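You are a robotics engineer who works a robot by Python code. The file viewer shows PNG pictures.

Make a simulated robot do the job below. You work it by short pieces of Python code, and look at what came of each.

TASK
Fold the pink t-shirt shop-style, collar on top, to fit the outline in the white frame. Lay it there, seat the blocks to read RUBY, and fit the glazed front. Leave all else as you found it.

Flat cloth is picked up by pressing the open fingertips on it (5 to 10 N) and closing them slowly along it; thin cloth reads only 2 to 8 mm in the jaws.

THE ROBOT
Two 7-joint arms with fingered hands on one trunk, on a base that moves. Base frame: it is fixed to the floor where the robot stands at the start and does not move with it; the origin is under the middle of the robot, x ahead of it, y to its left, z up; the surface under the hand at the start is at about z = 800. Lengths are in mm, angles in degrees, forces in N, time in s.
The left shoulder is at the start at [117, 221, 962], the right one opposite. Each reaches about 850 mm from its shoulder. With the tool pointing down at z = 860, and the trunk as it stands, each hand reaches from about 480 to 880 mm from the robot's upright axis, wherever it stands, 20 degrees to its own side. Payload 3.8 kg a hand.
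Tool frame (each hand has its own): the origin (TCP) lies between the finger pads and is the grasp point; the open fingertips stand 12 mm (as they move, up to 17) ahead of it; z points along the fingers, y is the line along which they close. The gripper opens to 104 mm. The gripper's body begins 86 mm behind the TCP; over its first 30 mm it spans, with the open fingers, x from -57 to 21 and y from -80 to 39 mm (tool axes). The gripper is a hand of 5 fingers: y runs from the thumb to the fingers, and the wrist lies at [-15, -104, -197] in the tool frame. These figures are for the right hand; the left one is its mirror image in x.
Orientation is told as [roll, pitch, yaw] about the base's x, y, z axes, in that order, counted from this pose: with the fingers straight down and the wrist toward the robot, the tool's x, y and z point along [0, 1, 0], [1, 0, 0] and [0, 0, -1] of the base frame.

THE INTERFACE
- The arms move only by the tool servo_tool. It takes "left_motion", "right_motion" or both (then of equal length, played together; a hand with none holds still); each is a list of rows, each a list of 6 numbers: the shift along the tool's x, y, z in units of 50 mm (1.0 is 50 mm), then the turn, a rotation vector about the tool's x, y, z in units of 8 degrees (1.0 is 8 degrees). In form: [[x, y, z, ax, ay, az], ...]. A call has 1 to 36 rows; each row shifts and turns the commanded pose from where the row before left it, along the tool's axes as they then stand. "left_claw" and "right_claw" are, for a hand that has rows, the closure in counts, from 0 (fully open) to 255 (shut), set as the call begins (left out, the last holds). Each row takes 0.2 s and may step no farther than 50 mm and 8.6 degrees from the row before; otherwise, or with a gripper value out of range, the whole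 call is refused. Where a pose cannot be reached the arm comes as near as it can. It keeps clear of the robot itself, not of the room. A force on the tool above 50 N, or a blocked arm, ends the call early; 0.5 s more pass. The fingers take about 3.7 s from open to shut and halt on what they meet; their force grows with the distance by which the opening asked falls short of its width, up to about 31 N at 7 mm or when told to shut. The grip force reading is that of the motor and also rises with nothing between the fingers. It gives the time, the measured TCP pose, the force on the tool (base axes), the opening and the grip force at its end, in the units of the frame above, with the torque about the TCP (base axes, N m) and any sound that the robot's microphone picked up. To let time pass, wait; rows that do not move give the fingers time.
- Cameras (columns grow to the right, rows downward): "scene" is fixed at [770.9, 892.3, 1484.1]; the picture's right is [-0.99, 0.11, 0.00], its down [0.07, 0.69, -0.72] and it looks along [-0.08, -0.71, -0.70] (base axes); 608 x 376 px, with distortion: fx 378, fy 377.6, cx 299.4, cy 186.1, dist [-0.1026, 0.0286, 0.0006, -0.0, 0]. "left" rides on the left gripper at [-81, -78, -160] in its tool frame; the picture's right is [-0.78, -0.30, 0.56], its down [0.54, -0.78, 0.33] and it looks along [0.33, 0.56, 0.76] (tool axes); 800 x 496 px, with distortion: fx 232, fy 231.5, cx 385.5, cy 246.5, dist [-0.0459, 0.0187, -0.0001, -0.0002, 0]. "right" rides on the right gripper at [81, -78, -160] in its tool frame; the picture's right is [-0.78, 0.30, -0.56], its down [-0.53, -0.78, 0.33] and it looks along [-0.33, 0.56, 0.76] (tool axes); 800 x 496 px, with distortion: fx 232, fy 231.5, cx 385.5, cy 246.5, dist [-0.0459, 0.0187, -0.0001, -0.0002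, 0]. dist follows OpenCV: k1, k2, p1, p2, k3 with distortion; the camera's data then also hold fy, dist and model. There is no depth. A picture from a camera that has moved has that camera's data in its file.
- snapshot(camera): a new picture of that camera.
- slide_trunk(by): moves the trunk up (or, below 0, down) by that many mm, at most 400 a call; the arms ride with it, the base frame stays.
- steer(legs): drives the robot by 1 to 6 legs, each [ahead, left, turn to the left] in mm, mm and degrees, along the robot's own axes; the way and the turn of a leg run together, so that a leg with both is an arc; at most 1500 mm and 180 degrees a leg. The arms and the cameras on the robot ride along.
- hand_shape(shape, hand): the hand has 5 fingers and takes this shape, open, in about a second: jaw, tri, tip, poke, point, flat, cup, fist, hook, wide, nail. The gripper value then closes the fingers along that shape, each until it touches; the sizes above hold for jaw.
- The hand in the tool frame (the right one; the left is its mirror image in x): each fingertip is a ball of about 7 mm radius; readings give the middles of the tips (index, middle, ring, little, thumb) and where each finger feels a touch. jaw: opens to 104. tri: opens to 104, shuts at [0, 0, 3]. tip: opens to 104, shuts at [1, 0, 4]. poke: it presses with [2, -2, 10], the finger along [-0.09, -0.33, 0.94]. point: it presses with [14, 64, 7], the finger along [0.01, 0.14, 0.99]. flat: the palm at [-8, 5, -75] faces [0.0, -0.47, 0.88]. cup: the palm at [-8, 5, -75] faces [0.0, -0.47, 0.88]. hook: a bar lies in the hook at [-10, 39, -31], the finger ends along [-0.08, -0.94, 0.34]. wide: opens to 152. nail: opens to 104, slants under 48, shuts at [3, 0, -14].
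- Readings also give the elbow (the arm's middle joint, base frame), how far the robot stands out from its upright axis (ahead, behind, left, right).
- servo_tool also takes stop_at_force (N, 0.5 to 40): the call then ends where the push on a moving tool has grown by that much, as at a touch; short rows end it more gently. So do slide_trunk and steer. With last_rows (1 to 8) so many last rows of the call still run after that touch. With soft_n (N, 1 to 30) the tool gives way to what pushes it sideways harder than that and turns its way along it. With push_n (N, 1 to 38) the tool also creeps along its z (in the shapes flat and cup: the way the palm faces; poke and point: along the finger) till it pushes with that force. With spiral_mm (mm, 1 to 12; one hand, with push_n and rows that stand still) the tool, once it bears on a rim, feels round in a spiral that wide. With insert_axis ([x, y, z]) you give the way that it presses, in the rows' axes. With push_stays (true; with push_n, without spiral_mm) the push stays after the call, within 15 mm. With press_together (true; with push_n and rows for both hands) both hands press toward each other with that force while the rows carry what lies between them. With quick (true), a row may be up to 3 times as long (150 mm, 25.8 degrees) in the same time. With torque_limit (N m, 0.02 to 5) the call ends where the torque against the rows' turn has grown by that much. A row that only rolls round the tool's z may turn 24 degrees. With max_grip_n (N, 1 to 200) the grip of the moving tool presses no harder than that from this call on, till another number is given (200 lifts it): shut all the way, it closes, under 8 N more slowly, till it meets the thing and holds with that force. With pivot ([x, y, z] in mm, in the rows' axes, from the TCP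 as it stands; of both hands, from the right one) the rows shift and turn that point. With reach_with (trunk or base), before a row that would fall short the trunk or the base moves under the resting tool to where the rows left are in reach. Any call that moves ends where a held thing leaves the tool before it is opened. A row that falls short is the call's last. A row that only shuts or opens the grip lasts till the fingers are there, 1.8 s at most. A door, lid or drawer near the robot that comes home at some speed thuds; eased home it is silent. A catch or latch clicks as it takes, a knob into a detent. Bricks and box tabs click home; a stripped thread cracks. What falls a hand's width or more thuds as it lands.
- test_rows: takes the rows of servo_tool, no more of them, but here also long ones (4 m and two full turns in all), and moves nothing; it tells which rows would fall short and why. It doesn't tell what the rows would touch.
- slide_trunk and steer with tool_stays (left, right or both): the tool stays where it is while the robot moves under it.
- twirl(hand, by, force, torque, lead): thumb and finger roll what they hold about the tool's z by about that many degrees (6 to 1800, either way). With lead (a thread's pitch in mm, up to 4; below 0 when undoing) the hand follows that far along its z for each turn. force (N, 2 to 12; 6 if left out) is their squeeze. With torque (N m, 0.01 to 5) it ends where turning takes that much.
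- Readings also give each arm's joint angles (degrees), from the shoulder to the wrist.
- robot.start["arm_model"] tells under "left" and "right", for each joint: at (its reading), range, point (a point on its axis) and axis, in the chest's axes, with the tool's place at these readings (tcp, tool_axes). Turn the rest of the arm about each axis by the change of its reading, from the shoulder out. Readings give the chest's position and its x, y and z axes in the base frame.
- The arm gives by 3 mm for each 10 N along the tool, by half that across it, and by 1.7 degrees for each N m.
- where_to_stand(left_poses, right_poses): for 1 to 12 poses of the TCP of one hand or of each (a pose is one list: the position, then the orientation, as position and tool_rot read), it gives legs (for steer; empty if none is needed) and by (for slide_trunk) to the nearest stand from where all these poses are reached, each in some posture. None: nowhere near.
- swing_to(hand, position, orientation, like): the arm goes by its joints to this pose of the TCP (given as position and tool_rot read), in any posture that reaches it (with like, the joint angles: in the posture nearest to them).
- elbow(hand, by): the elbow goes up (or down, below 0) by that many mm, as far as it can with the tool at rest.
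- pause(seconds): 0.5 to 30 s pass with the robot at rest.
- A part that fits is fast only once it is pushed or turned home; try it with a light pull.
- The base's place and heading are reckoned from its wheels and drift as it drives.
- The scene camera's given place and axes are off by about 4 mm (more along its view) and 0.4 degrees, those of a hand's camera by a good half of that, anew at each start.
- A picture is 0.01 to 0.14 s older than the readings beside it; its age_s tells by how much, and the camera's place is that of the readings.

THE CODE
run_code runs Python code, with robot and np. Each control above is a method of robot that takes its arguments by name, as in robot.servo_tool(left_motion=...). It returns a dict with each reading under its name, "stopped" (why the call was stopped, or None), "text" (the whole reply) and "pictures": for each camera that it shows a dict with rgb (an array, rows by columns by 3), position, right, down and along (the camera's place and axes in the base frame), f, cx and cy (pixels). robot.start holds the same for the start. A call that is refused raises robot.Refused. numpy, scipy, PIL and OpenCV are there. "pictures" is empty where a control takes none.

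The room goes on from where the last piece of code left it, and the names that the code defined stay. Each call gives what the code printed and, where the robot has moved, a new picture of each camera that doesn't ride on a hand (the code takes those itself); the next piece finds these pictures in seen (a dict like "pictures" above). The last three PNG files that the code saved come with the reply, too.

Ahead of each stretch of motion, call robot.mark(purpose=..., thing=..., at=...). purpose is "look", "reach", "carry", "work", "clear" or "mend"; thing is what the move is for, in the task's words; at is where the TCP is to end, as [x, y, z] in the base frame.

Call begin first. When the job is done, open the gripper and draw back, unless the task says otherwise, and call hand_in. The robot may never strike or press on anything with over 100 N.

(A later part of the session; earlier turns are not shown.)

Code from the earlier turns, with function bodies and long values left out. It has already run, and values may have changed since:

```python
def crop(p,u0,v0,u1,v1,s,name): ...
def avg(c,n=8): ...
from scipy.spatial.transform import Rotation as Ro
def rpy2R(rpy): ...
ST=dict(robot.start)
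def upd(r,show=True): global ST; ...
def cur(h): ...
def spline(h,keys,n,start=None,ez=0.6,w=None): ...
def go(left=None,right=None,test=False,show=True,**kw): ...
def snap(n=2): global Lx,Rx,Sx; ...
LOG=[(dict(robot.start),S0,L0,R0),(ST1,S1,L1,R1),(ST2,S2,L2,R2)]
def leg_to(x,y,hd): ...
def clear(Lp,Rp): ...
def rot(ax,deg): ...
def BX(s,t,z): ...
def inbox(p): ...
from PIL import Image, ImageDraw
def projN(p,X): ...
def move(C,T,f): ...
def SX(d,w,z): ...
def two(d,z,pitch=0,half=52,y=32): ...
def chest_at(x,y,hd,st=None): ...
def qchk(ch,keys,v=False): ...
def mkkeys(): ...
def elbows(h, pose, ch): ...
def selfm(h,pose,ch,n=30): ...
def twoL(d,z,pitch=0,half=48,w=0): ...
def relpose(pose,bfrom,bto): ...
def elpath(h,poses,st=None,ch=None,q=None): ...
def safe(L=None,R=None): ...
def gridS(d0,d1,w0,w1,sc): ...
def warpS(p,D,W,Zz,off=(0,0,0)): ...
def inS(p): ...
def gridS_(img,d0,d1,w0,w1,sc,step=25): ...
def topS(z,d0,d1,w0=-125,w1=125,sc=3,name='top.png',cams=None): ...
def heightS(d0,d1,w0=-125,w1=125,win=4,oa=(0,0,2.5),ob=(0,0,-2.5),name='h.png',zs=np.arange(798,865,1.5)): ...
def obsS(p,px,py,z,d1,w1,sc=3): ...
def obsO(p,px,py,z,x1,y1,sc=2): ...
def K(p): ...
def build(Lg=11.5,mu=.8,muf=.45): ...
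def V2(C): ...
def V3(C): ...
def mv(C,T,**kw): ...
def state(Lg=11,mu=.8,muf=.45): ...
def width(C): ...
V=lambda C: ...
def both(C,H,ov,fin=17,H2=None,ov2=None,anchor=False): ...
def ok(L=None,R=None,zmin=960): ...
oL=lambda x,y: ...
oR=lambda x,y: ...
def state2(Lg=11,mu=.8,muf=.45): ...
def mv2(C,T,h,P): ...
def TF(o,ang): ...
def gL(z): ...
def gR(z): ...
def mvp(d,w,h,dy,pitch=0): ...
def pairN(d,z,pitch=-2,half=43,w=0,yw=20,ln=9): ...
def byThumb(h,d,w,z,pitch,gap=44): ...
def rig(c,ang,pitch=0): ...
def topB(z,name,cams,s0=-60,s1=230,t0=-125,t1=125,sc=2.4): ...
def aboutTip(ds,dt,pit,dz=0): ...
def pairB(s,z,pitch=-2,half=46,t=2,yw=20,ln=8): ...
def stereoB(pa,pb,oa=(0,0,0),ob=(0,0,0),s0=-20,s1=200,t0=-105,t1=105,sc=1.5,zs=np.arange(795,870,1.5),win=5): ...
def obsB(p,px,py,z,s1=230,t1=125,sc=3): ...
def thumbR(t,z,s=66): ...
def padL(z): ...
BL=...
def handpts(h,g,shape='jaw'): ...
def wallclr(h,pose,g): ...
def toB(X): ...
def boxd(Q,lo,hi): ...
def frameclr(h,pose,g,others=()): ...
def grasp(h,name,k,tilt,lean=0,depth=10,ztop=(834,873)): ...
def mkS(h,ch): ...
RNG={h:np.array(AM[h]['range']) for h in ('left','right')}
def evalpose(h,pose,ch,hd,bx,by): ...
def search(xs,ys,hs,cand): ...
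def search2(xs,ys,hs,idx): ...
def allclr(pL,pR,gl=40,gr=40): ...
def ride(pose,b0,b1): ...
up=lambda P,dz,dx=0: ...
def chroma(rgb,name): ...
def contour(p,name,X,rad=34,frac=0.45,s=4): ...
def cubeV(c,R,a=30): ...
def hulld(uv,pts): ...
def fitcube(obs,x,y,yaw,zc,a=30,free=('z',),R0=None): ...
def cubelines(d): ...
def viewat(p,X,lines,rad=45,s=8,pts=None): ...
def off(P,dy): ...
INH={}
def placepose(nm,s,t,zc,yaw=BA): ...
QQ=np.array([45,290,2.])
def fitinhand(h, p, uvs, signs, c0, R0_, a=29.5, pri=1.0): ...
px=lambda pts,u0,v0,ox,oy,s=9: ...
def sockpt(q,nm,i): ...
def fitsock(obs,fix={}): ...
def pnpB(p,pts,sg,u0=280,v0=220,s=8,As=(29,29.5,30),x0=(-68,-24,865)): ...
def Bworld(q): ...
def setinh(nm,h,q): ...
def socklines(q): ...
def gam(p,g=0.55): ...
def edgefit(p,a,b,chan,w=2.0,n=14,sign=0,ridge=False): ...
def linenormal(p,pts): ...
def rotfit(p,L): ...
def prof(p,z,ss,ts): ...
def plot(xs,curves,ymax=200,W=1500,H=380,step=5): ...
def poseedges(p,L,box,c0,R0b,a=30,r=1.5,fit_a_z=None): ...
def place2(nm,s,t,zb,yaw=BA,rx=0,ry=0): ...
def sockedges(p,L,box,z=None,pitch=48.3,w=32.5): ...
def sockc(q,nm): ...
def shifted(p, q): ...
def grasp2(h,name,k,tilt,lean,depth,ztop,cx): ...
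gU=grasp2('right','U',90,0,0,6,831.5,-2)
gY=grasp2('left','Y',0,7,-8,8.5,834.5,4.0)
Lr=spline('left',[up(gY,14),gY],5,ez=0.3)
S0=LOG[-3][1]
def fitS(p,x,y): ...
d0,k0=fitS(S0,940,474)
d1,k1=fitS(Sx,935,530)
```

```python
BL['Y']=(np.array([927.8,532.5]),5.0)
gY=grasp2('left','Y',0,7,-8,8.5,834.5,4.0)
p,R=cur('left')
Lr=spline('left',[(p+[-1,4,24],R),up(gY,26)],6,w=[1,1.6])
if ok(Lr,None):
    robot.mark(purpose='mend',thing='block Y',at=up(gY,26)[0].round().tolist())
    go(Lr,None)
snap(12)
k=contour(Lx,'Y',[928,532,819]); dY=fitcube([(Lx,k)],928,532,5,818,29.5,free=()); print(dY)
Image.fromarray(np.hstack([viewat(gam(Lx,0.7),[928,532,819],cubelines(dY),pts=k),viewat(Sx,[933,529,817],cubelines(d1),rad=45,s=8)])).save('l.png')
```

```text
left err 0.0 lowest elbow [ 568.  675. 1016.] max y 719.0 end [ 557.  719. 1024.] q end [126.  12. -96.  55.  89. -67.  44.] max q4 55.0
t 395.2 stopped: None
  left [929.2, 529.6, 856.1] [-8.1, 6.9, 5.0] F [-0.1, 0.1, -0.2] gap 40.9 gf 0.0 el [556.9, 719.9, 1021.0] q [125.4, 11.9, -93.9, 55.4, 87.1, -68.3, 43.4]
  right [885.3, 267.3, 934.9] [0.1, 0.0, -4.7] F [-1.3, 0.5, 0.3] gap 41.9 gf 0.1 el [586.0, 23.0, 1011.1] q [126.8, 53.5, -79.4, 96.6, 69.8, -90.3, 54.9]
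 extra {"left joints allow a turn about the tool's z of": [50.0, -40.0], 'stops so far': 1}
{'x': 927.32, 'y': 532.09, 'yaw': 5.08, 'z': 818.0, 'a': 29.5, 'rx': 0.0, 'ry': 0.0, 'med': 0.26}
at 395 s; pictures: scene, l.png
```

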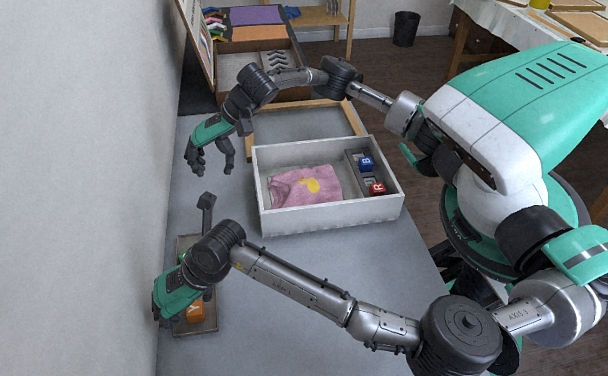

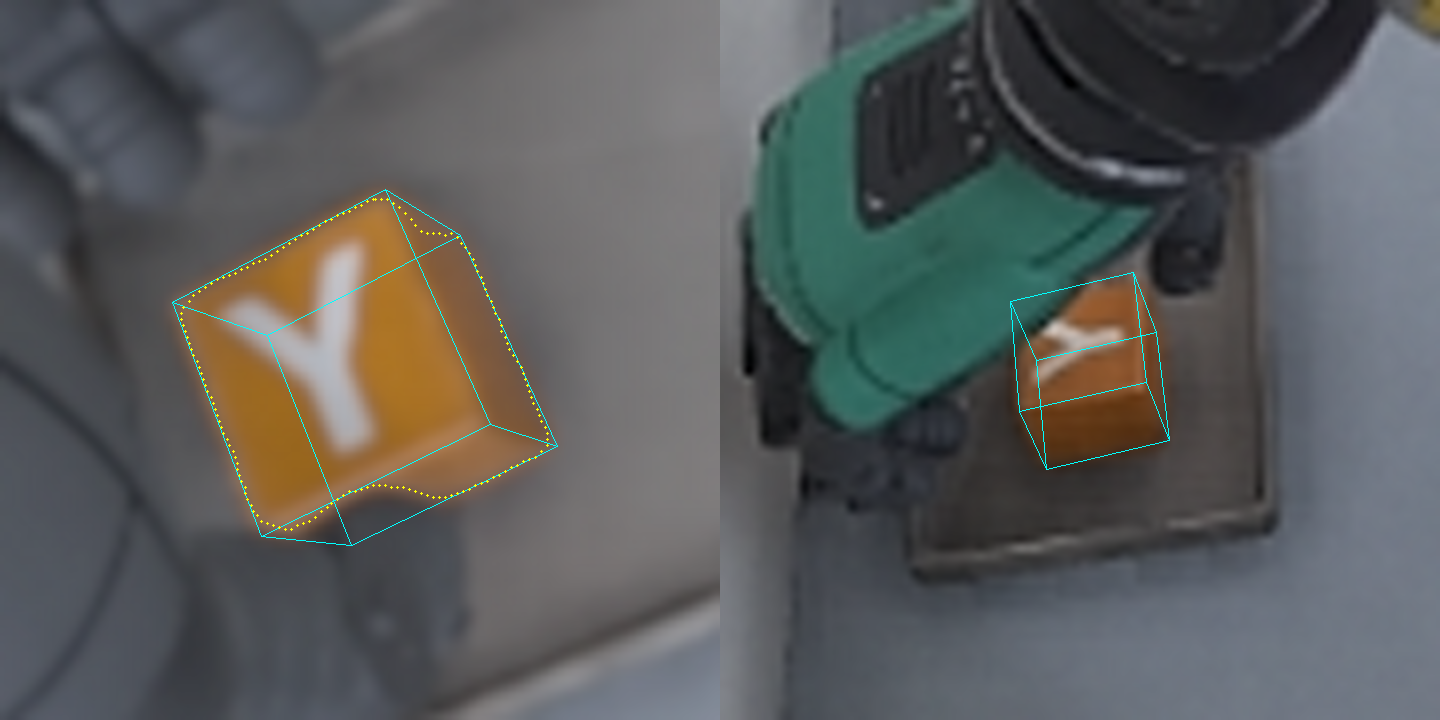

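```python
BL['Y']=(np.array([927.3,532.2]),5.0)
gY=grasp2('left','Y',0,7,-8,9,834.5,4.0)
robot.mark(purpose='reach',thing='block Y',at=gY[0].round().tolist())
go(spline('left',[gY],5,ez=0.3),None,stop_at_force=5)
Lq=avg('left',3); k=contour(Lq,'Y',[928,532,819]); dY=fitcube([(Lq,k)],928,532,5,818,29.5,free=()); print(dY)
if abs(dY['x']-927.3)<3 and abs(dY['y']-532.2)<3 and ST['stopped'] is None:
    upd(robot.servo_tool(left_motion=[[0]*6]*4,left_claw=255,max_grip_n=18))
snap(12)
Image.fromarray(np.hstack([viewat(gam(Lx,0.7),[928,532,819],[],rad=50,s=7),viewat(gam(Rx,0.7),[928,532,819],[],rad=70,s=5)])).save('l.png')
```

```text
t 396.6 stopped: None
  left [927.6, 528.7, 828.7] [-7.9, 7.4, 5.0] F [0.0, -0.2, 0.0] gap 40.9 gf 0.0 el [558.0, 723.0, 1012.1] q [124.1, 12.4, -96.4, 57.1, 87.1, -65.8, 44.9]
  right [885.4, 267.3, 934.8] [0.1, 0.0, -4.7] F [-1.2, 0.6, 0.2] gap 41.9 gf 0.1 el [586.0, 23.0, 1011.1] q [126.8, 53.5, -79.4, 96.6, 69.8, -90.4, 54.9]
 extra {"left joints allow a turn about the tool's z of": [60.0, -50.0], 'stops so far': 1}
{'x': 927.33, 'y': 532.4, 'yaw': 5.03, 'z': 818.0, 'a': 29.5, 'rx': 0.0, 'ry': 0.0, 'med': 0.27}
t 398.4 stopped: None
  left [927.4, 528.6, 829.8] [-7.9, 7.4, 5.0] F [-0.4, 0.0, 1.1] gap 23.8 gf 17.9 el [557.8, 722.9, 1012.9] q [124.2, 12.4, -96.4, 57.1, 87.1, -65.8, 44.9]
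  right [885.2, 267.4, 935.0] [0.1, -0.1, -4.7] F [-1.3, 0.6, 0.4] gap 41.9 gf 0.1 el [586.0, 23.0, 1011.1] q [126.8, 53.5, -79.4, 96.6, 69.8, -90.4, 54.9]
 extra {'left_mean force': [-0.18, -0.23, 0.39], 'left_touch': [[-6.0, 15.0, 3.2], [11.1, 15.2, 4.5], None, None, [-0.2, -15.1, 2.0]], 'right_mean force': [-1.23, 0.56, 0.27], "left joints allow a turn about the tool's z of": [60.0, -50.0], 'stops so far': 1}
at 398 s; pictures: scene, l.png
```

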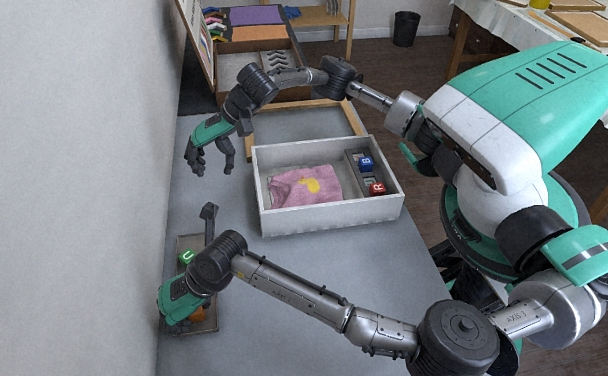

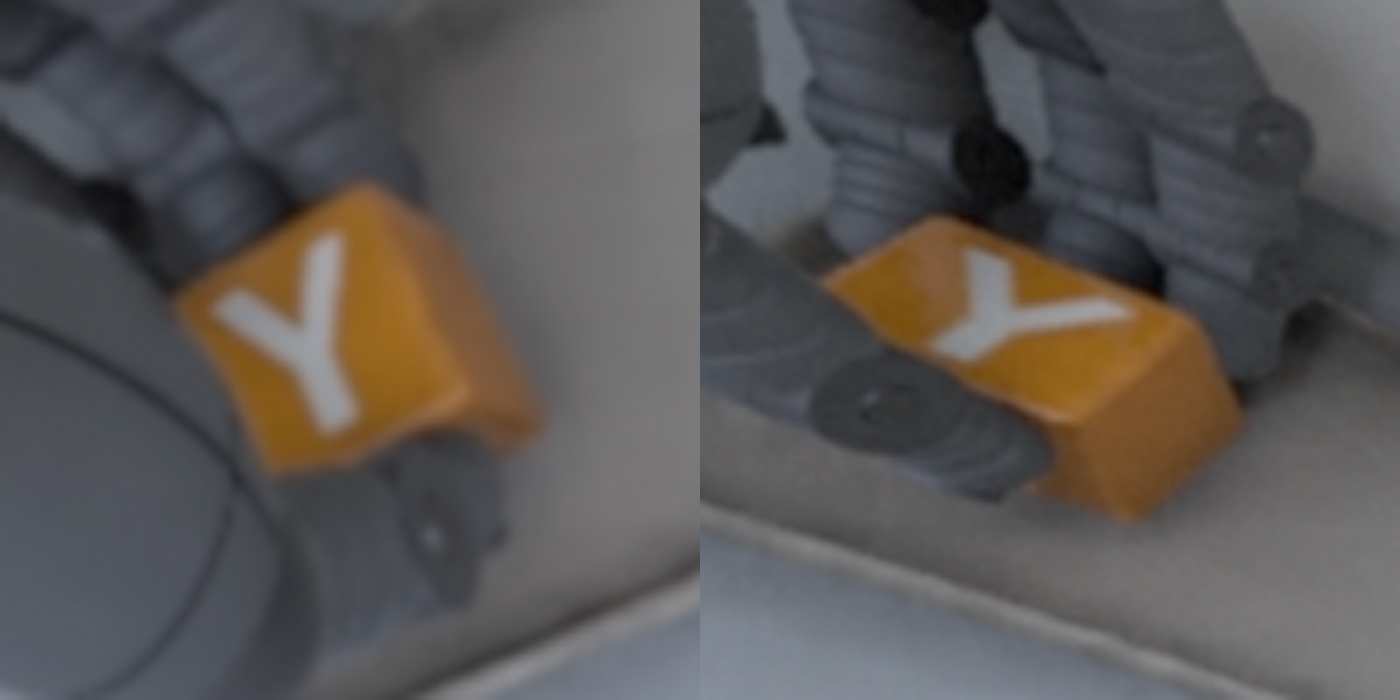

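```python
p,R=cur('left'); Lyg=Lx; Ryg=Rx
INH['Y']=(R.T@(np.array([927.3,532.3,818])-p),R.T@rot([0,0,1],5.0)); print(INH['Y'][0])
k=contour(Rx,'U',[947,408,816]); dU=fitcube([(Rx,k)],947,408,-137.7,816,29.5,free=()); print(dU)
k=contour(Lx,'U',[947,408,818]); print(fitcube([(Lx,k)],947,408,-137.7,818,29.5,free=()))
wL2=(np.array([815,655,945.]),rpy2R([-6,7,-18]))
hU=up(gU,55,-10)
Lr=spline('left',[(p+[-4,2,40],R),wL2],14,w=[1,2.6]); Rr=[cur('right')]*2+spline('right',[up(gU,85,-22),hU],12,w=[3,1])
print(ok(Lr,Rr),min(allclr(a,b,25,42) for a,b in zip(Lr,Rr)),min(wallclr('right',b,42) for b in Rr)); _=go(Lr,Rr,test=True)
```

```text
[ 5.26396437  1.74078868 11.05442599]
{'x': 946.65, 'y': 409.48, 'yaw': -137.66, 'z': 816.0, 'a': 29.5, 'rx': 0.0, 'ry': 0.0, 'med': 0.17}
{'x': 950.38, 'y': 409.14, 'yaw': -137.74, 'z': 818.0, 'a': 29.5, 'rx': 0.0, 'ry': 0.0, 'med': 0.2}
left err 0.0 lowest elbow [ 558.  722. 1015.] max y 848.0 end [ 470.  848. 1042.] q end [133.  42. -88.  81. 101. -78.  15.] max q4 81.0
right err 0.0 lowest elbow [ 586.   23. 1011.] max y 233.0 end [ 636.  233. 1055.] q end [ 134.    9. -106.   54.   77.  -98.   97.] max q4 97.0
hands 30
NOT OK
False -13.703192979699281 32.07222487551098
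every row is in reach
left fingertips at the last pose, as now bent (base frame): [[831.0, 643.0, 939.0], [835.0, 659.0, 937.0], [836.0, 677.0, 939.0], [843.0, 692.0, 950.0], [795.0, 660.0, 944.0]]
right fingertips at the last pose, as now bent (base frame): [[962.0, 392.0, 880.0], [949.0, 381.0, 880.0], [937.0, 370.0, 884.0], [927.0, 357.0, 896.0], [919.0, 430.0, 881.0]]
left_motion max step 25.2 3.0
right_motion max step 24.9 6.2
at 398 s; pictures: scene
```

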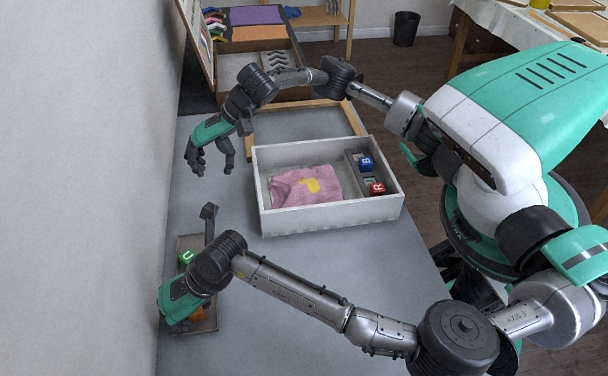

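```python
BL['U']=(np.array([946.7,409.3]),-137.7); gU=grasp2('right','U',90,0,0,6.5,831.5,-2); hU=up(gU,55,-10)
best=[]
for x,y,z,yw in [(760,660,945,-35),(740,650,945,-40),(780,680,945,-30),(720,640,945,-45),(760,680,935,-40),(740,670,935,-45)]:
    w_=(np.array([x,y,z],float),rpy2R([-6,7,yw]))
    Lr=spline('left',[(p+[-4,3,40],R),w_],14,w=[1,3.2])+[w_]*3; Rr=[cur('right')]*5+spline('right',[up(gU,85,-22),hU],12,w=[3,1])
    E,Qs,e=elpath('left',Lr)
    print(x,y,z,yw,round(min(allclr(a,b,25,42) for a,b in zip(Lr,Rr))),min(clear(Lr,Rr)),round(allclr(w_,up(gU,100,-35))),E[:,1].max().round(),round(e,1))
```

```text
760 660 945 -35 56 100 135 874.0 0.0
740 650 945 -40 59 102 131 879.0 0.0
780 680 945 -30 56 99 151 871.0 0.0
720 640 945 -45 62 106 131 883.0 0.0
760 680 935 -40 64 108 156 878.0 0.0
740 670 935 -45 67 110 151 883.0 0.0
at 398 s; pictures: none, as the robot has not moved
```

```python
wL2=(np.array([760,660,945.]),rpy2R([-6,7,-35]))
Lr=spline('left',[(p+[-4,3,40],R),wL2],14,w=[1,3.2])+[wL2]*3; Rr=[cur('right')]*5+spline('right',[up(gU,85,-22),hU],12,w=[3,1])
if ok(Lr,Rr):
    robot.mark(purpose='reach',thing='block U (left hand lifts block Y)',at=hU[0].round().tolist())
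    go(Lr,Rr)
snap(12)
k=contour(Rx,'U',[947,408,816]); dU=fitcube([(Rx,k)],947,408,-137.7,816,29.5,free=()); print(dU)
Image.fromarray(np.hstack([viewat(gam(Rx,0.7),[947,408,816],cubelines(dU),pts=k),viewat(gam(Lx,0.8),cur('left')[0]-[0,0,10],[])])).save('l.png')
```

```text
left err 0.0 lowest elbow [ 558.  722. 1016.] max y 874.0 end [ 442.  874. 1030.] q end [132.  50. -84.  89. 109. -81.   0.] max q4 89.0
right err 0.0 lowest elbow [ 586.   23. 1011.] max y 234.0 end [ 636.  234. 1054.] q end [ 133.    9. -106.   54.   77.  -98.   97.] max q4 97.0
hands 100
t 402.3 stopped: None
  left [760.4, 660.2, 944.0] [-6.1, 7.1, -35.0] F [-0.4, -0.1, -0.4] gap 23.4 gf 18.0 el [445.0, 874.0, 1023.9] q [130.0, 49.4, -81.4, 89.1, 107.8, -81.8, 0.7]
  right [938.3, 410.4, 883.1] [0.0, 0.1, -47.4] F [-0.8, 0.4, 0.4] gap 41.9 gf 0.0 el [647.0, 230.9, 1017.1] q [124.3, 10.5, -87.1, 54.2, 58.9, -105.9, 93.3]
 extra {'left_touch': [[-6.4, 15.0, 3.8], [10.5, 15.0, 5.2], None, None, [0.0, -14.6, 1.8]], "left joints allow a turn about the tool's z of": [70.0, -150.0], "right joints allow a turn about the tool's z of": [20.0, -140.0], 'stops so far': 1}
{'x': 945.52, 'y': 408.39, 'yaw': -136.98, 'z': 816.0, 'a': 29.5, 'rx': 0.0, 'ry': 0.0, 'med': 0.17}
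at 402 s; pictures: scene, l.png
```

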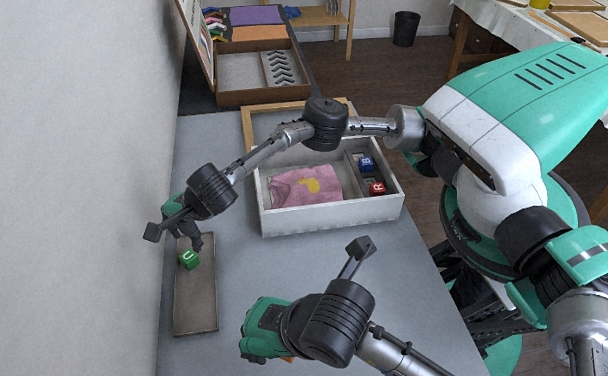

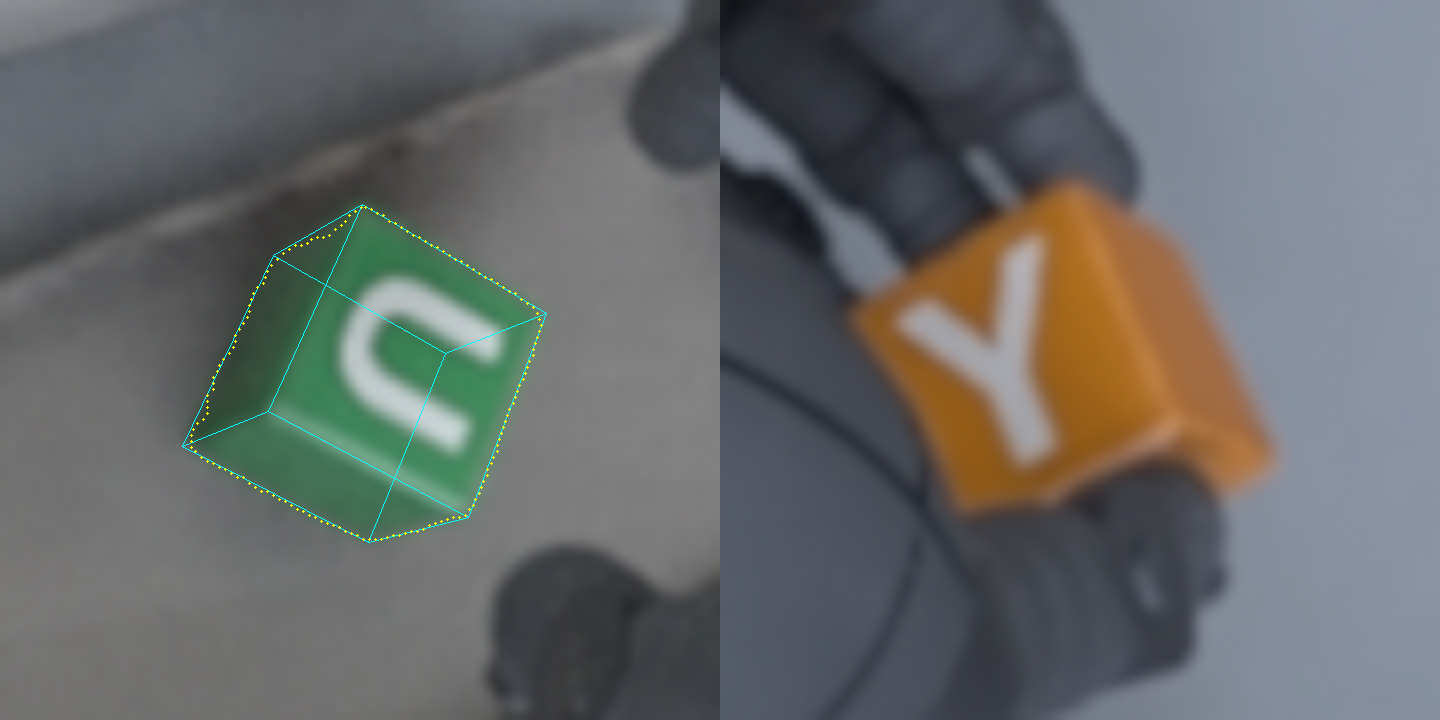

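```python
BL['U']=(np.array([945.6,408.4]),-137.2); gU=grasp2('right','U',90,0,0,6.5,831.5,-2); print(gU[0],wallclr('right',gU,42))
Rr=spline('right',[up(gU,24),gU],8,w=[1.0,1],ez=0.4)
if ok(None,Rr):
    robot.mark(purpose='reach',thing='block U',at=gU[0].round().tolist())
    go(None,Rr,stop_at_force=5)
    Rq=avg('right',4); k=contour(Rq,'U',[946,408,816]); dU=fitcube([(Rq,k)],946,408,-137,816,29.5,free=()); print(dU)
    if abs(dU['x']-945.6)<3 and abs(dU['y']-408.4)<3 and ST['stopped'] is None:
        upd(robot.servo_tool(right_motion=[[0]*6]*4,right_claw=255,max_grip_n=18))
snap(12); Rug=Rx; Lug=Lx; STug=dict(ST)
Image.fromarray(np.hstack([viewat(gam(Rx,0.7),[946,408,819],cubelines(dU),rad=50,s=7),viewat(gam(Lx,0.7),[946,408,819],[],rad=35,s=10)])).save('l.png')
```

```text
[947.06745973 409.75888261 828.3       ] 22.98077784220743
right err 0.0 lowest elbow [653. 230. 970.] max y 233.0 end [653. 230. 970.] q end [ 114.   11.  -79.   55.   47. -105.   93.] max q4 55.0
t 405.0 stopped: None
  left [759.7, 660.3, 944.5] [-6.1, 7.1, -35.0] F [-0.2, -0.1, -0.5] gap 23.8 gf 17.9 el [444.2, 873.9, 1025.0] q [129.8, 49.5, -81.5, 89.2, 107.8, -81.7, 0.6]
  right [947.5, 409.6, 828.1] [-0.1, 0.1, -47.4] F [-0.8, 0.4, 0.5] gap 41.9 gf 0.0 el [651.1, 228.0, 993.1] q [119.5, 11.1, -89.6, 54.9, 57.7, -101.3, 96.2]
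 extra {'left_touch': [[-6.1, 15.1, 4.6], [9.8, 14.6, 4.9], None, None, [0.1, -14.6, 2.6]], "right joints allow a turn about the tool's z of": [20.0, -140.0], 'stops so far': 1}
{'x': 945.6, 'y': 407.79, 'yaw': -136.45, 'z': 816.0, 'a': 29.5, 'rx': 0.0, 'ry': 0.0, 'med': 0.17}
t 406.8 stopped: None
  left [759.7, 660.3, 944.5] [-6.1, 7.1, -35.0] F [-0.3, -0.1, -0.5] gap 23.8 gf 18.0 el [444.2, 873.9, 1025.0] q [129.8, 49.5, -81.5, 89.2, 107.8, -81.7, 0.6]
  right [947.4, 409.7, 828.4] [-0.1, 0.1, -47.4] F [-0.9, -0.1, 1.2] gap 22.4 gf 18.2 el [651.1, 228.0, 993.1] q [119.5, 11.1, -89.6, 54.9, 57.7, -101.3, 96.2]
 extra {'left_mean force': [-0.23, -0.16, -0.49], 'left_touch': [[-6.6, 15.2, 4.0], [10.0, 15.0, 5.6], None, None, [0.1, -15.3, 1.0]], 'right_mean force': [-0.91, 0.22, 0.68], 'right_touch': [[6.7, 14.5, 4.3], [-10.2, 14.8, 4.4], None, None, [0.0, -14.4, 3.0]], "right joints allow a turn about the tool's z of": [20.0, -140.0], 'stops so far': 1}
at 407 s; pictures: scene, l.png
```

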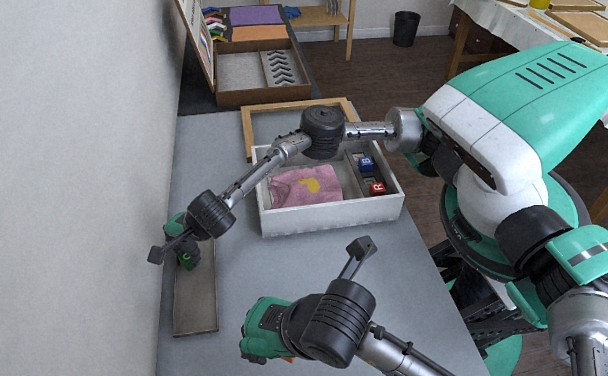

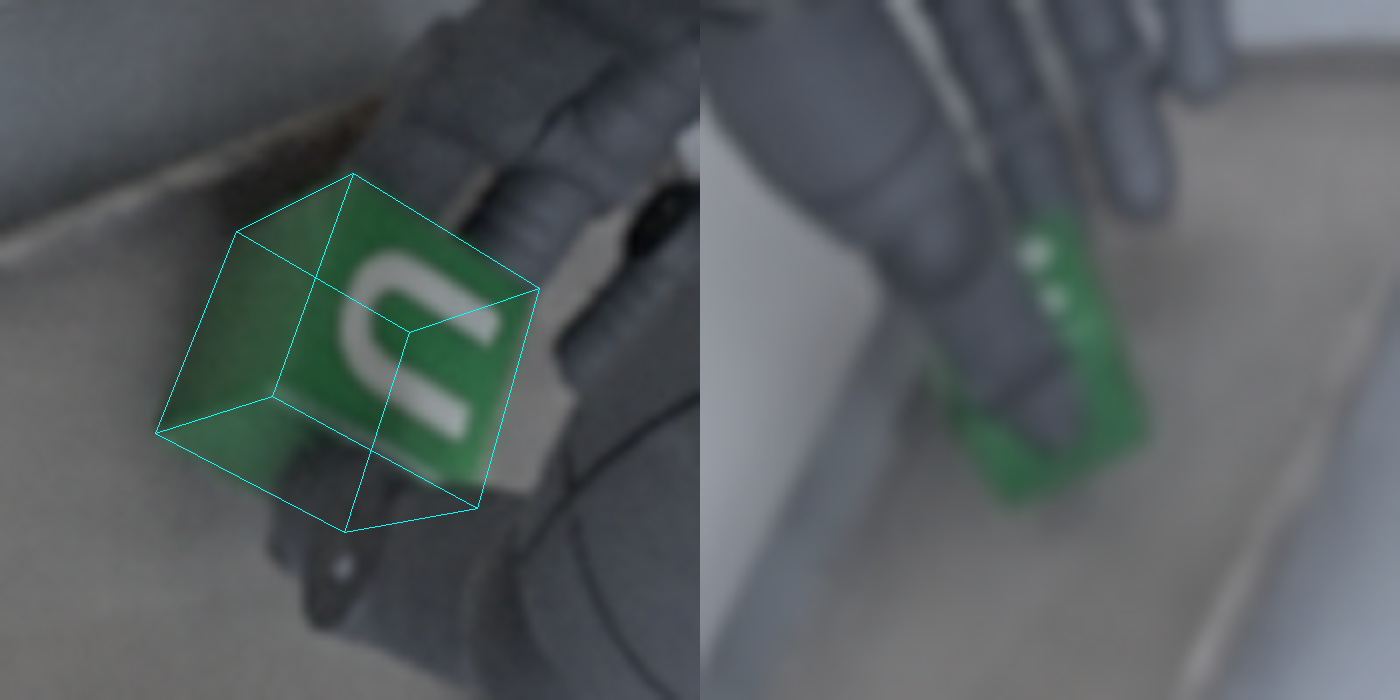

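```python
p,R=cur('right'); INH['U']=(R.T@(np.array([945.7,407.9,816])-p),R.T@rot([0,0,1],-136.8)); print(INH['U'][0])
tR=(np.array([880,365,945.]),rpy2R([0,0,-5]))
Rr=spline('right',[(p+[-4,0,36],R),tR],11,w=[1,3]); Lr=[cur('left')]*11
good=ok(Lr,Rr); print(min(wallclr('right',b,25) for b in Rr))
ch=chest_at(*QQ); bb=ST['robot x, y, heading']
pU=place2('U',-68,24,842); pY=place2('Y',-68,-72.4,842); print(pU[0],pY[0])
E,Qs,e=elpath('right',Rr); E2_,Q2,e2=elpath('right',spline('right',[up(pU,70),pU],16,start=ride(tR,bb,QQ)),ch=ch,q=Qs[-1]); print(E2_[[0,4,8,12,15]].round(),Q2[-1].round(),e2)
E3,Q3,e3=elpath('left',spline('left',[up(pY,70),pY],16,start=ride(cur('left'),bb,QQ)),ch=ch); print(E3[[0,4,8,12,15]].round(),Q3[-1].round(),e3); print(RNG['left'].T)
if good:
    robot.mark(purpose='carry',thing='block U',at=tR[0].round().tolist())
    go(None,Rr)
    print(ST['right_touch'])
```

```text
[-2.44809652  0.19592741 12.40396855]
left err 0.0 lowest elbow [ 444.  874. 1025.] max y 874.0 end [ 444.  874. 1025.] q end [130.  49. -81.  89. 108. -82.   1.] max q4 89.0
right err 0.0 lowest elbow [650. 230. 999.] max y 231.0 end [632.  99. 999.] q end [ 119.   36.  -69.   91.   61. -100.   61.] max q4 91.0
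hands 181
25.860061303369093
[517.93857462 233.00058931 869.4       ] [527.67466038 133.50429734 868.8       ]
[[420. -78. 994.]
 [409. -99. 953.]
 [410. -91. 911.]
 [417. -79. 910.]
 [400. -79. 854.]] [ 82.  36. -34. 114.  96. -98. -23.] 3.939514710810403e-06
[[ 354.  717. 1027.]
 [ 393.  654. 1057.]
 [ 415.  541. 1092.]
 [ 409.  495. 1104.]
 [ 421.  498. 1082.]] [138.   1. -92.  95.  85. -83. 101.] 2.0742452338323357e-06
[[ -66.  -23. -147.    2. -164. -115. -172.]
 [ 170.  147.  147.  144.  164.  115.  172.]]
t 409.3 stopped: None
  left [759.6, 660.2, 944.6] [-6.1, 7.1, -35.0] F [-0.2, 0.0, -0.4] gap 24.8 gf 18.1 el [444.2, 873.9, 1025.0] q [129.8, 49.5, -81.4, 89.2, 107.8, -81.7, 0.6]
  right [878.8, 365.6, 944.5] [0.1, -0.4, -4.9] F [-0.9, 0.4, 0.1] gap 22.4 gf 17.6 el [623.1, 90.2, 1026.2] q [127.3, 38.4, -79.1, 91.3, 67.4, -94.6, 63.7]
 extra {'left_touch': [[-5.8, 13.9, 3.4], [10.5, 12.7, 4.3], None, None, [0.0, -15.8, 1.9]], 'right_touch': [[6.8, 15.0, 3.9], [-9.3, 15.3, 4.0], None, None, [0.3, -15.4, 3.4]], "right joints allow a turn about the tool's z of": [90.0, -120.0], 'stops so far': 1}
[[6.8, 15.0, 3.9], [-9.3, 15.3, 4.0], None, None, [0.3, -15.4, 3.4]]
at 409 s; pictures: scene
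```

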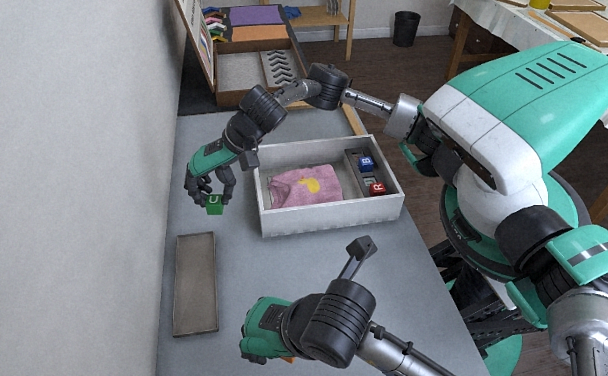

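```python
lg=leg_to(*QQ); print(lg)
robot.mark(purpose='carry',thing='blocks U and Y',at=ride(cur('right'),ST['robot x, y, heading'],QQ)[0].round().tolist())
upd(robot.steer(legs=[lg])); print(ST['robot x, y, heading'])
snap(12)
topB(847,'l.png',[Rx,Lx,Sx],-125,20,-125,125,2.4)
crop(gam(Rx,0.7),335,255,415,335,12,'r.png')
hU=up(place2('U',-68,24,842),62)
obsL=(np.array([545,430,948.]),rpy2R([-6,7,-62]))
Rr=spline('right',[hU],16); Lr=spline('left',[obsL],16)
ok(Lr,Rr); print(min(allclr(a,b,25,25) for a,b in zip(Lr,Rr))); E,Qs,e=elpath('right',Rr); print(E[::3].round()); _=go(Lr,Rr,test=True)
```

```text
[-171.9321092953669, -94.28345687513828, -8.4]
t 411.5 stopped: None
  left [635.9, 467.5, 943.6] [-5.8, 7.0, -43.4] F [-0.4, -0.2, -0.3] gap 24.4 gf 18.2 el [354.1, 725.0, 1024.8] q [129.9, 49.6, -81.5, 89.5, 107.5, -81.6, 0.7]
  right [711.0, 157.8, 944.2] [0.0, -0.2, -13.5] F [-0.8, 0.5, 0.1] gap 22.4 gf 18.0 el [416.0, -77.2, 1026.0] q [127.4, 38.3, -79.1, 91.0, 67.5, -94.7, 63.6]
 extra {'left_touch': [[-5.8, 14.0, 4.0], [10.5, 14.6, 4.1], None, None, [0.1, -16.2, 1.7]], 'right_touch': [[6.6, 15.4, 4.4], [-9.0, 15.0, 4.0], None, None, [-0.2, -15.2, 3.2]], 'stops so far': 1}
[43.8, 292.7, 1.7]
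left err 0.0 lowest elbow [ 339.  741. 1018.] max y 741.0 end [ 339.  741. 1018.] q end [129.  54. -76. 105. 116. -84.  -5.] max q4 105.0
right err 0.0 lowest elbow [ 403. -109.  934.] max y -82.0 end [ 408. -102.  936.] q end [102.  43. -48. 110. 110. -92. -22.] max q4 110.0
hands 137
98.11813542188246
[[ 415.  -82. 1020.]
 [ 408. -100.  990.]
 [ 402. -112.  957.]
 [ 399. -114.  938.]
 [ 403. -109.  934.]
 [ 408. -102.  936.]]
every row is in reach
left fingertips at the last pose, as now bent (base frame): [[547.0, 410.0, 943.0], [562.0, 418.0, 942.0], [575.0, 431.0, 943.0], [591.0, 436.0, 954.0], [534.0, 448.0, 948.0]]
right fingertips at the last pose, as now bent (base frame): [[509.0, 251.0, 928.0], [527.0, 253.0, 928.0], [543.0, 247.0, 932.0], [558.0, 251.0, 944.0], [518.0, 212.0, 929.0]]
left_motion max step 8.0 1.5
right_motion max step 16.8 8.7
at 412 s; pictures: scene, l.png, r.png
```

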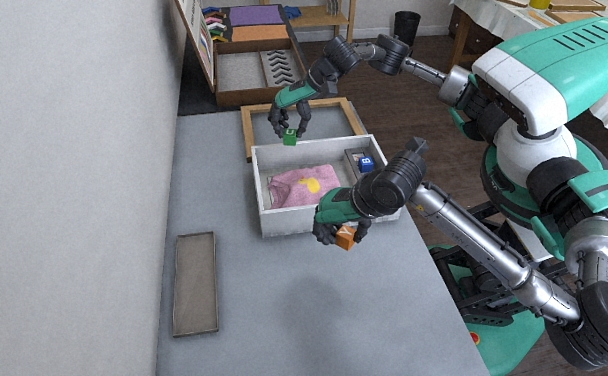

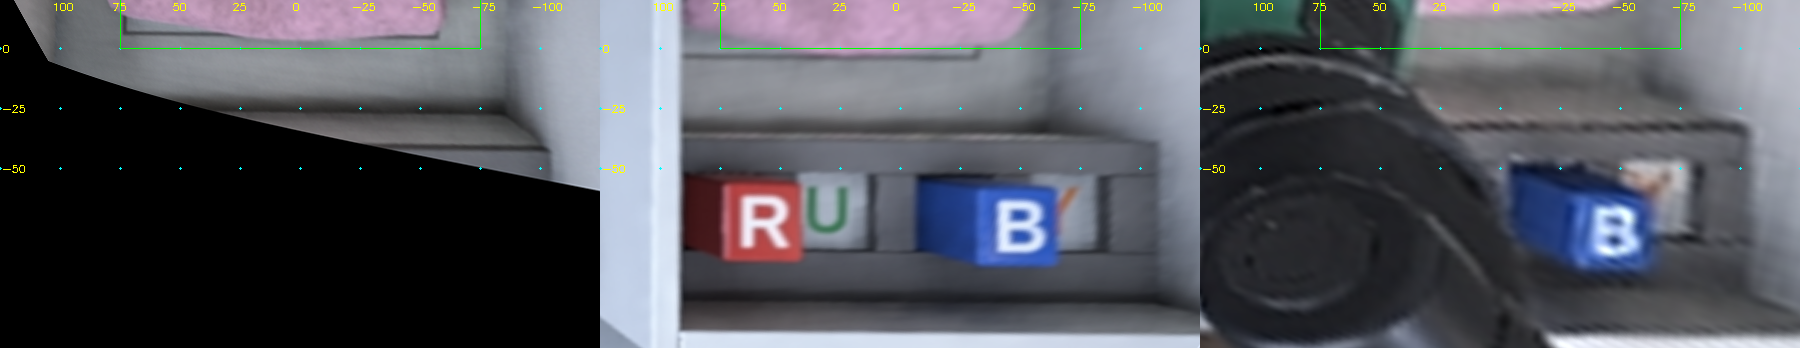

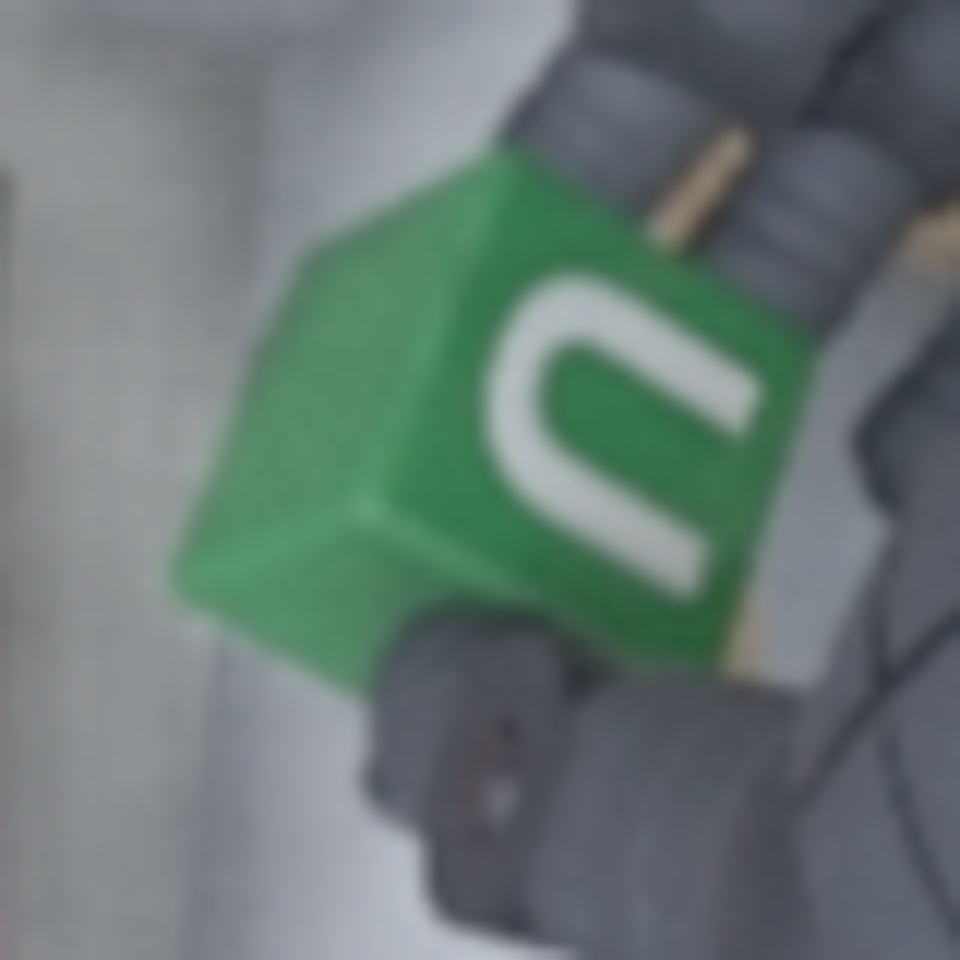

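```python
LU=[(1,(1,0,1),(812,380),(755,570),'gr',{}),(2,(-1,1,0),(330,238),(470,165),'gr',{}),(0,None,(615,280),(745,365),'r',dict(w=1.5)),(0,None,(545,515),(670,590),'r',dict(w=1.5)),(1,(-1,0,-1),(290,285),(185,550),'gr',{}),(0,(0,1,1),(530,160),(790,325),'gr',{}),(0,(0,-1,-1),(205,612),(345,693),'gr',{})]
Ru0=avg('right',24); p,R=cur('right')
c,Rb=poseedges(Ru0,LU,(335,255,12),p+R@INH['U'][0],R@INH['U'][1]); print(R.T@(c-p), Ro.from_matrix(R.T@Rb@INH['U'][1].T).as_rotvec(degrees=True).round(1))
hU=up(place2('U',-68,24.5,842),62)
Rr=spline('right',[hU],18)
if ok(None,Rr):
    robot.mark(purpose='carry',thing='block U',at=hU[0].round().tolist())
    go(None,Rr)
snap(24); Ru1=Rx; Lu1=Lx
crop(gam(Rx,0.7),280,220,420,400,7,'r.png'); u,v=projN(Lx,BX(-68,24,865)); print(int(u)-50,int(v)-50); crop(gam(Lx,0.7),int(u)-50,int(v)-50,int(u)+50,int(v)+50,10,'l.png')
```

```text
c [115.6 -67.2 931.8] rot [  -2.1    0.1 -109.2] [] res [ 0.08  0.06 -0.11  0.1   0.02 -0.03  0.01 -0.03 -0.07 -0.1   0.03 -0.03] sd [0.06, 0.03, 0.02, 0.01, 0.07, 0.04, 0.02]
[-1.72870151 -0.29041981 12.40874151] [ 1.4 -1.5  2. ]
right err 0.0 lowest elbow [ 402. -109.  934.] max y -81.0 end [ 408. -102.  936.] q end [102.  43. -48. 109. 110. -92. -22.] max q4 110.0
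t 415.5 stopped: None
  left [635.5, 467.4, 944.0] [-5.8, 7.0, -43.4] F [-0.1, -0.4, -0.4] gap 24.4 gf 17.8 el [354.1, 725.0, 1024.8] q [129.9, 49.6, -81.4, 89.5, 107.5, -81.6, 0.7]
  right [517.3, 233.5, 931.8] [-0.2, 0.0, 94.0] F [-0.8, 0.2, 0.1] gap 22.8 gf 18.2 el [393.0, -121.1, 973.0] q [112.7, 48.3, -60.5, 109.6, 117.2, -84.2, -25.0]
 extra {'left_touch': [[-5.5, 13.8, 4.4], [10.7, 13.7, 3.8], None, None, [-0.4, -16.6, 1.7]], 'right_touch': [[7.0, 14.7, 3.7], [-10.1, 15.8, 3.9], None, None, [1.1, -15.1, 2.9]], "right joints allow a turn about the tool's z of": [210.0, -130.0], 'stops so far': 1}
547 70
at 416 s; pictures: scene, r.png, l.png
```

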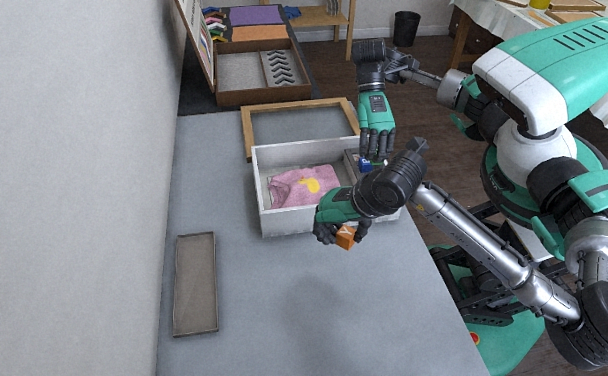

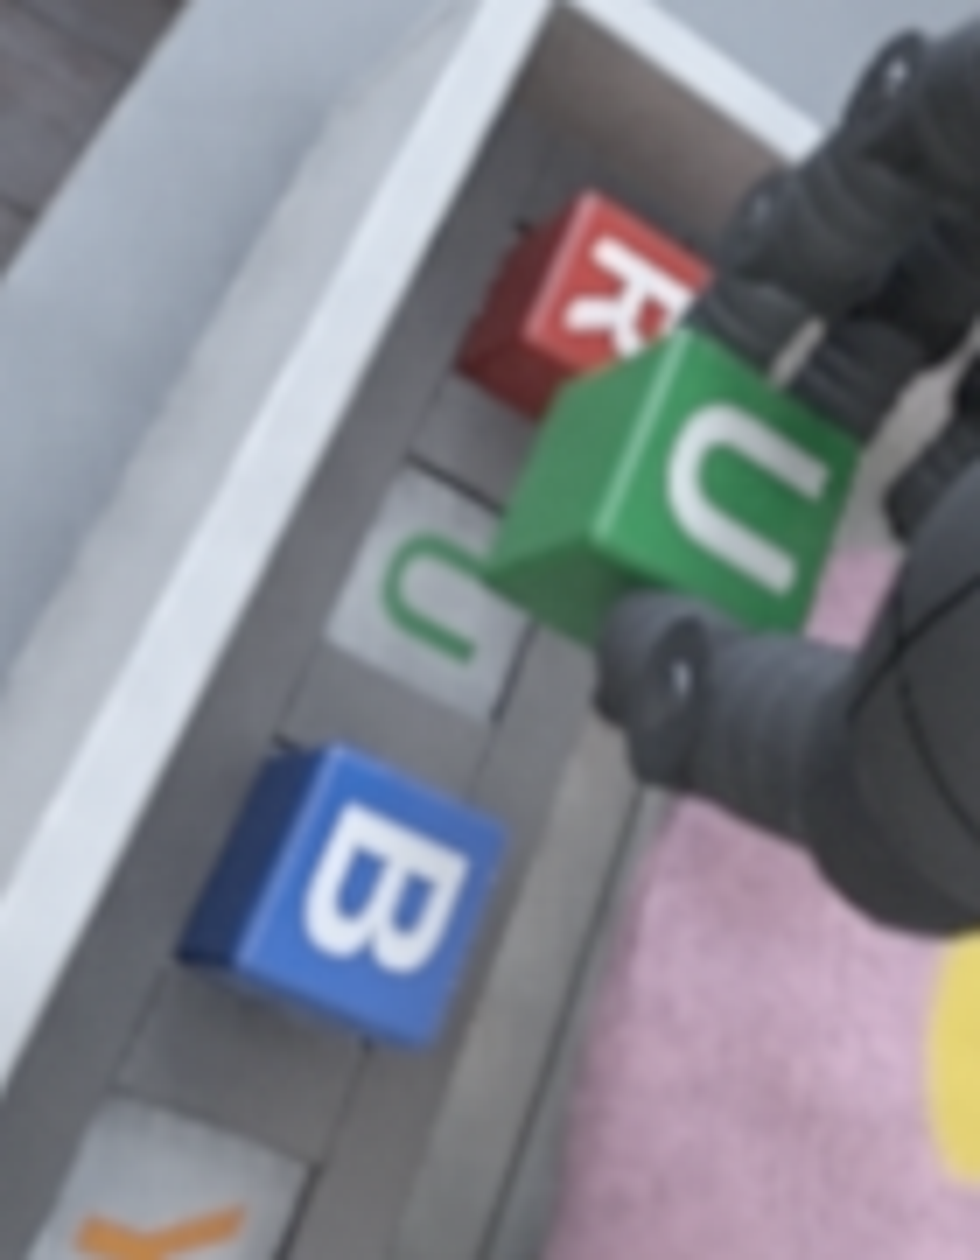

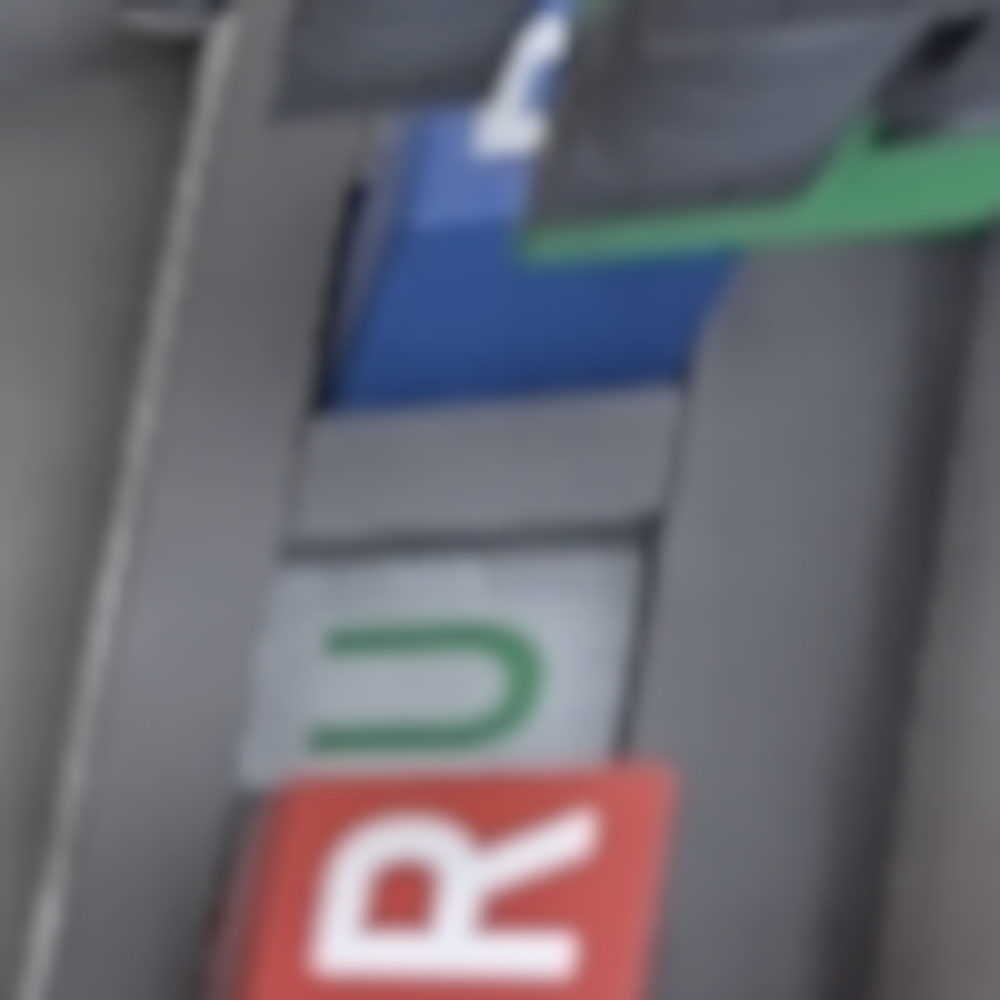

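```python
qU=sockedges(Ru1,[('lo','U',(340,643),(480,716),'l'),('near','U',(400,484),(335,618),'l'),('lo','R',(468,378),(522,413),'rg'),('near','Y',(98,1118),(38,1245),'l'),('lo','B',(192,964),(222,982),'l')],(280,220,7)); print(sockc(qU,'U'))
cU={('U',0):(410,455),('U',3):(325,635),('U',2):(497,724),('B',0):(277,735),('Y',0):(115,1085),('Y',1):(322,1168),('R',0):(520,222),('R',3):(455,368),('B',3):(176,957)}
qU2=fitsock([(Ru1,cU,280,220,7)],{3:48.3}); print(sockc(qU2,'U'))
p,R=cur('right'); c,Rb=poseedges(Ru1,LU,(335,255,12),p+R@INH['U'][0],R@INH['U'][1]); print(R.T@(c-p))
cUl={('U',1):(238,788),('U',2):(280,543),('U',3):(662,515),('B',1):(308,414),('B',0):(690,382)}
qUl=fitsock([(Lu1,cUl,547,70,10)],{3:48.3,4:32.5}); qUl=fitsock([(Lu1,cUl,547,70,10)],{3:48.3,4:32.5,2:844})
print(inbox(Lu1['position']),inbox(Ru1['position']))
crop(gam(Lu1,0.7),580,40,680,120,11,'l.png')
```

```text
[-65.69   4.24 844.95  48.3   32.5   -0.45] rms 0.43 [-0.66, -0.06, 0.32, 0.06, 0.34]
[-65.50221499  28.39073725 844.94817692]
[-65.91   3.77 846.49  48.3   31.75  -0.48] rms 0.21
[-65.7108679   27.91872101 846.48889637]
c [-69.1  24.9 919.7] rot [-3.   0.8 -2. ] [] res [ 0.11  0.07  0.14  0.    0.07 -0.04  0.08  0.06 -0.02 -0.07  0.07 -0.06] sd [0.07, 0.08, 0.02, 0.01, 0.02, 0.06, 0.06]
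[-1.90897322  0.47183814 12.14113097]
[-68.02   4.07 849.08  48.3   32.5   -0.4 ] rms 0.41
[-68.91  -0.34 844.    48.3   32.5   -0.58] rms 0.52
[ -21.3  248.4 1119.5] [-152.6  -52.6 1091.4]
at 416 s; pictures: l.png
```

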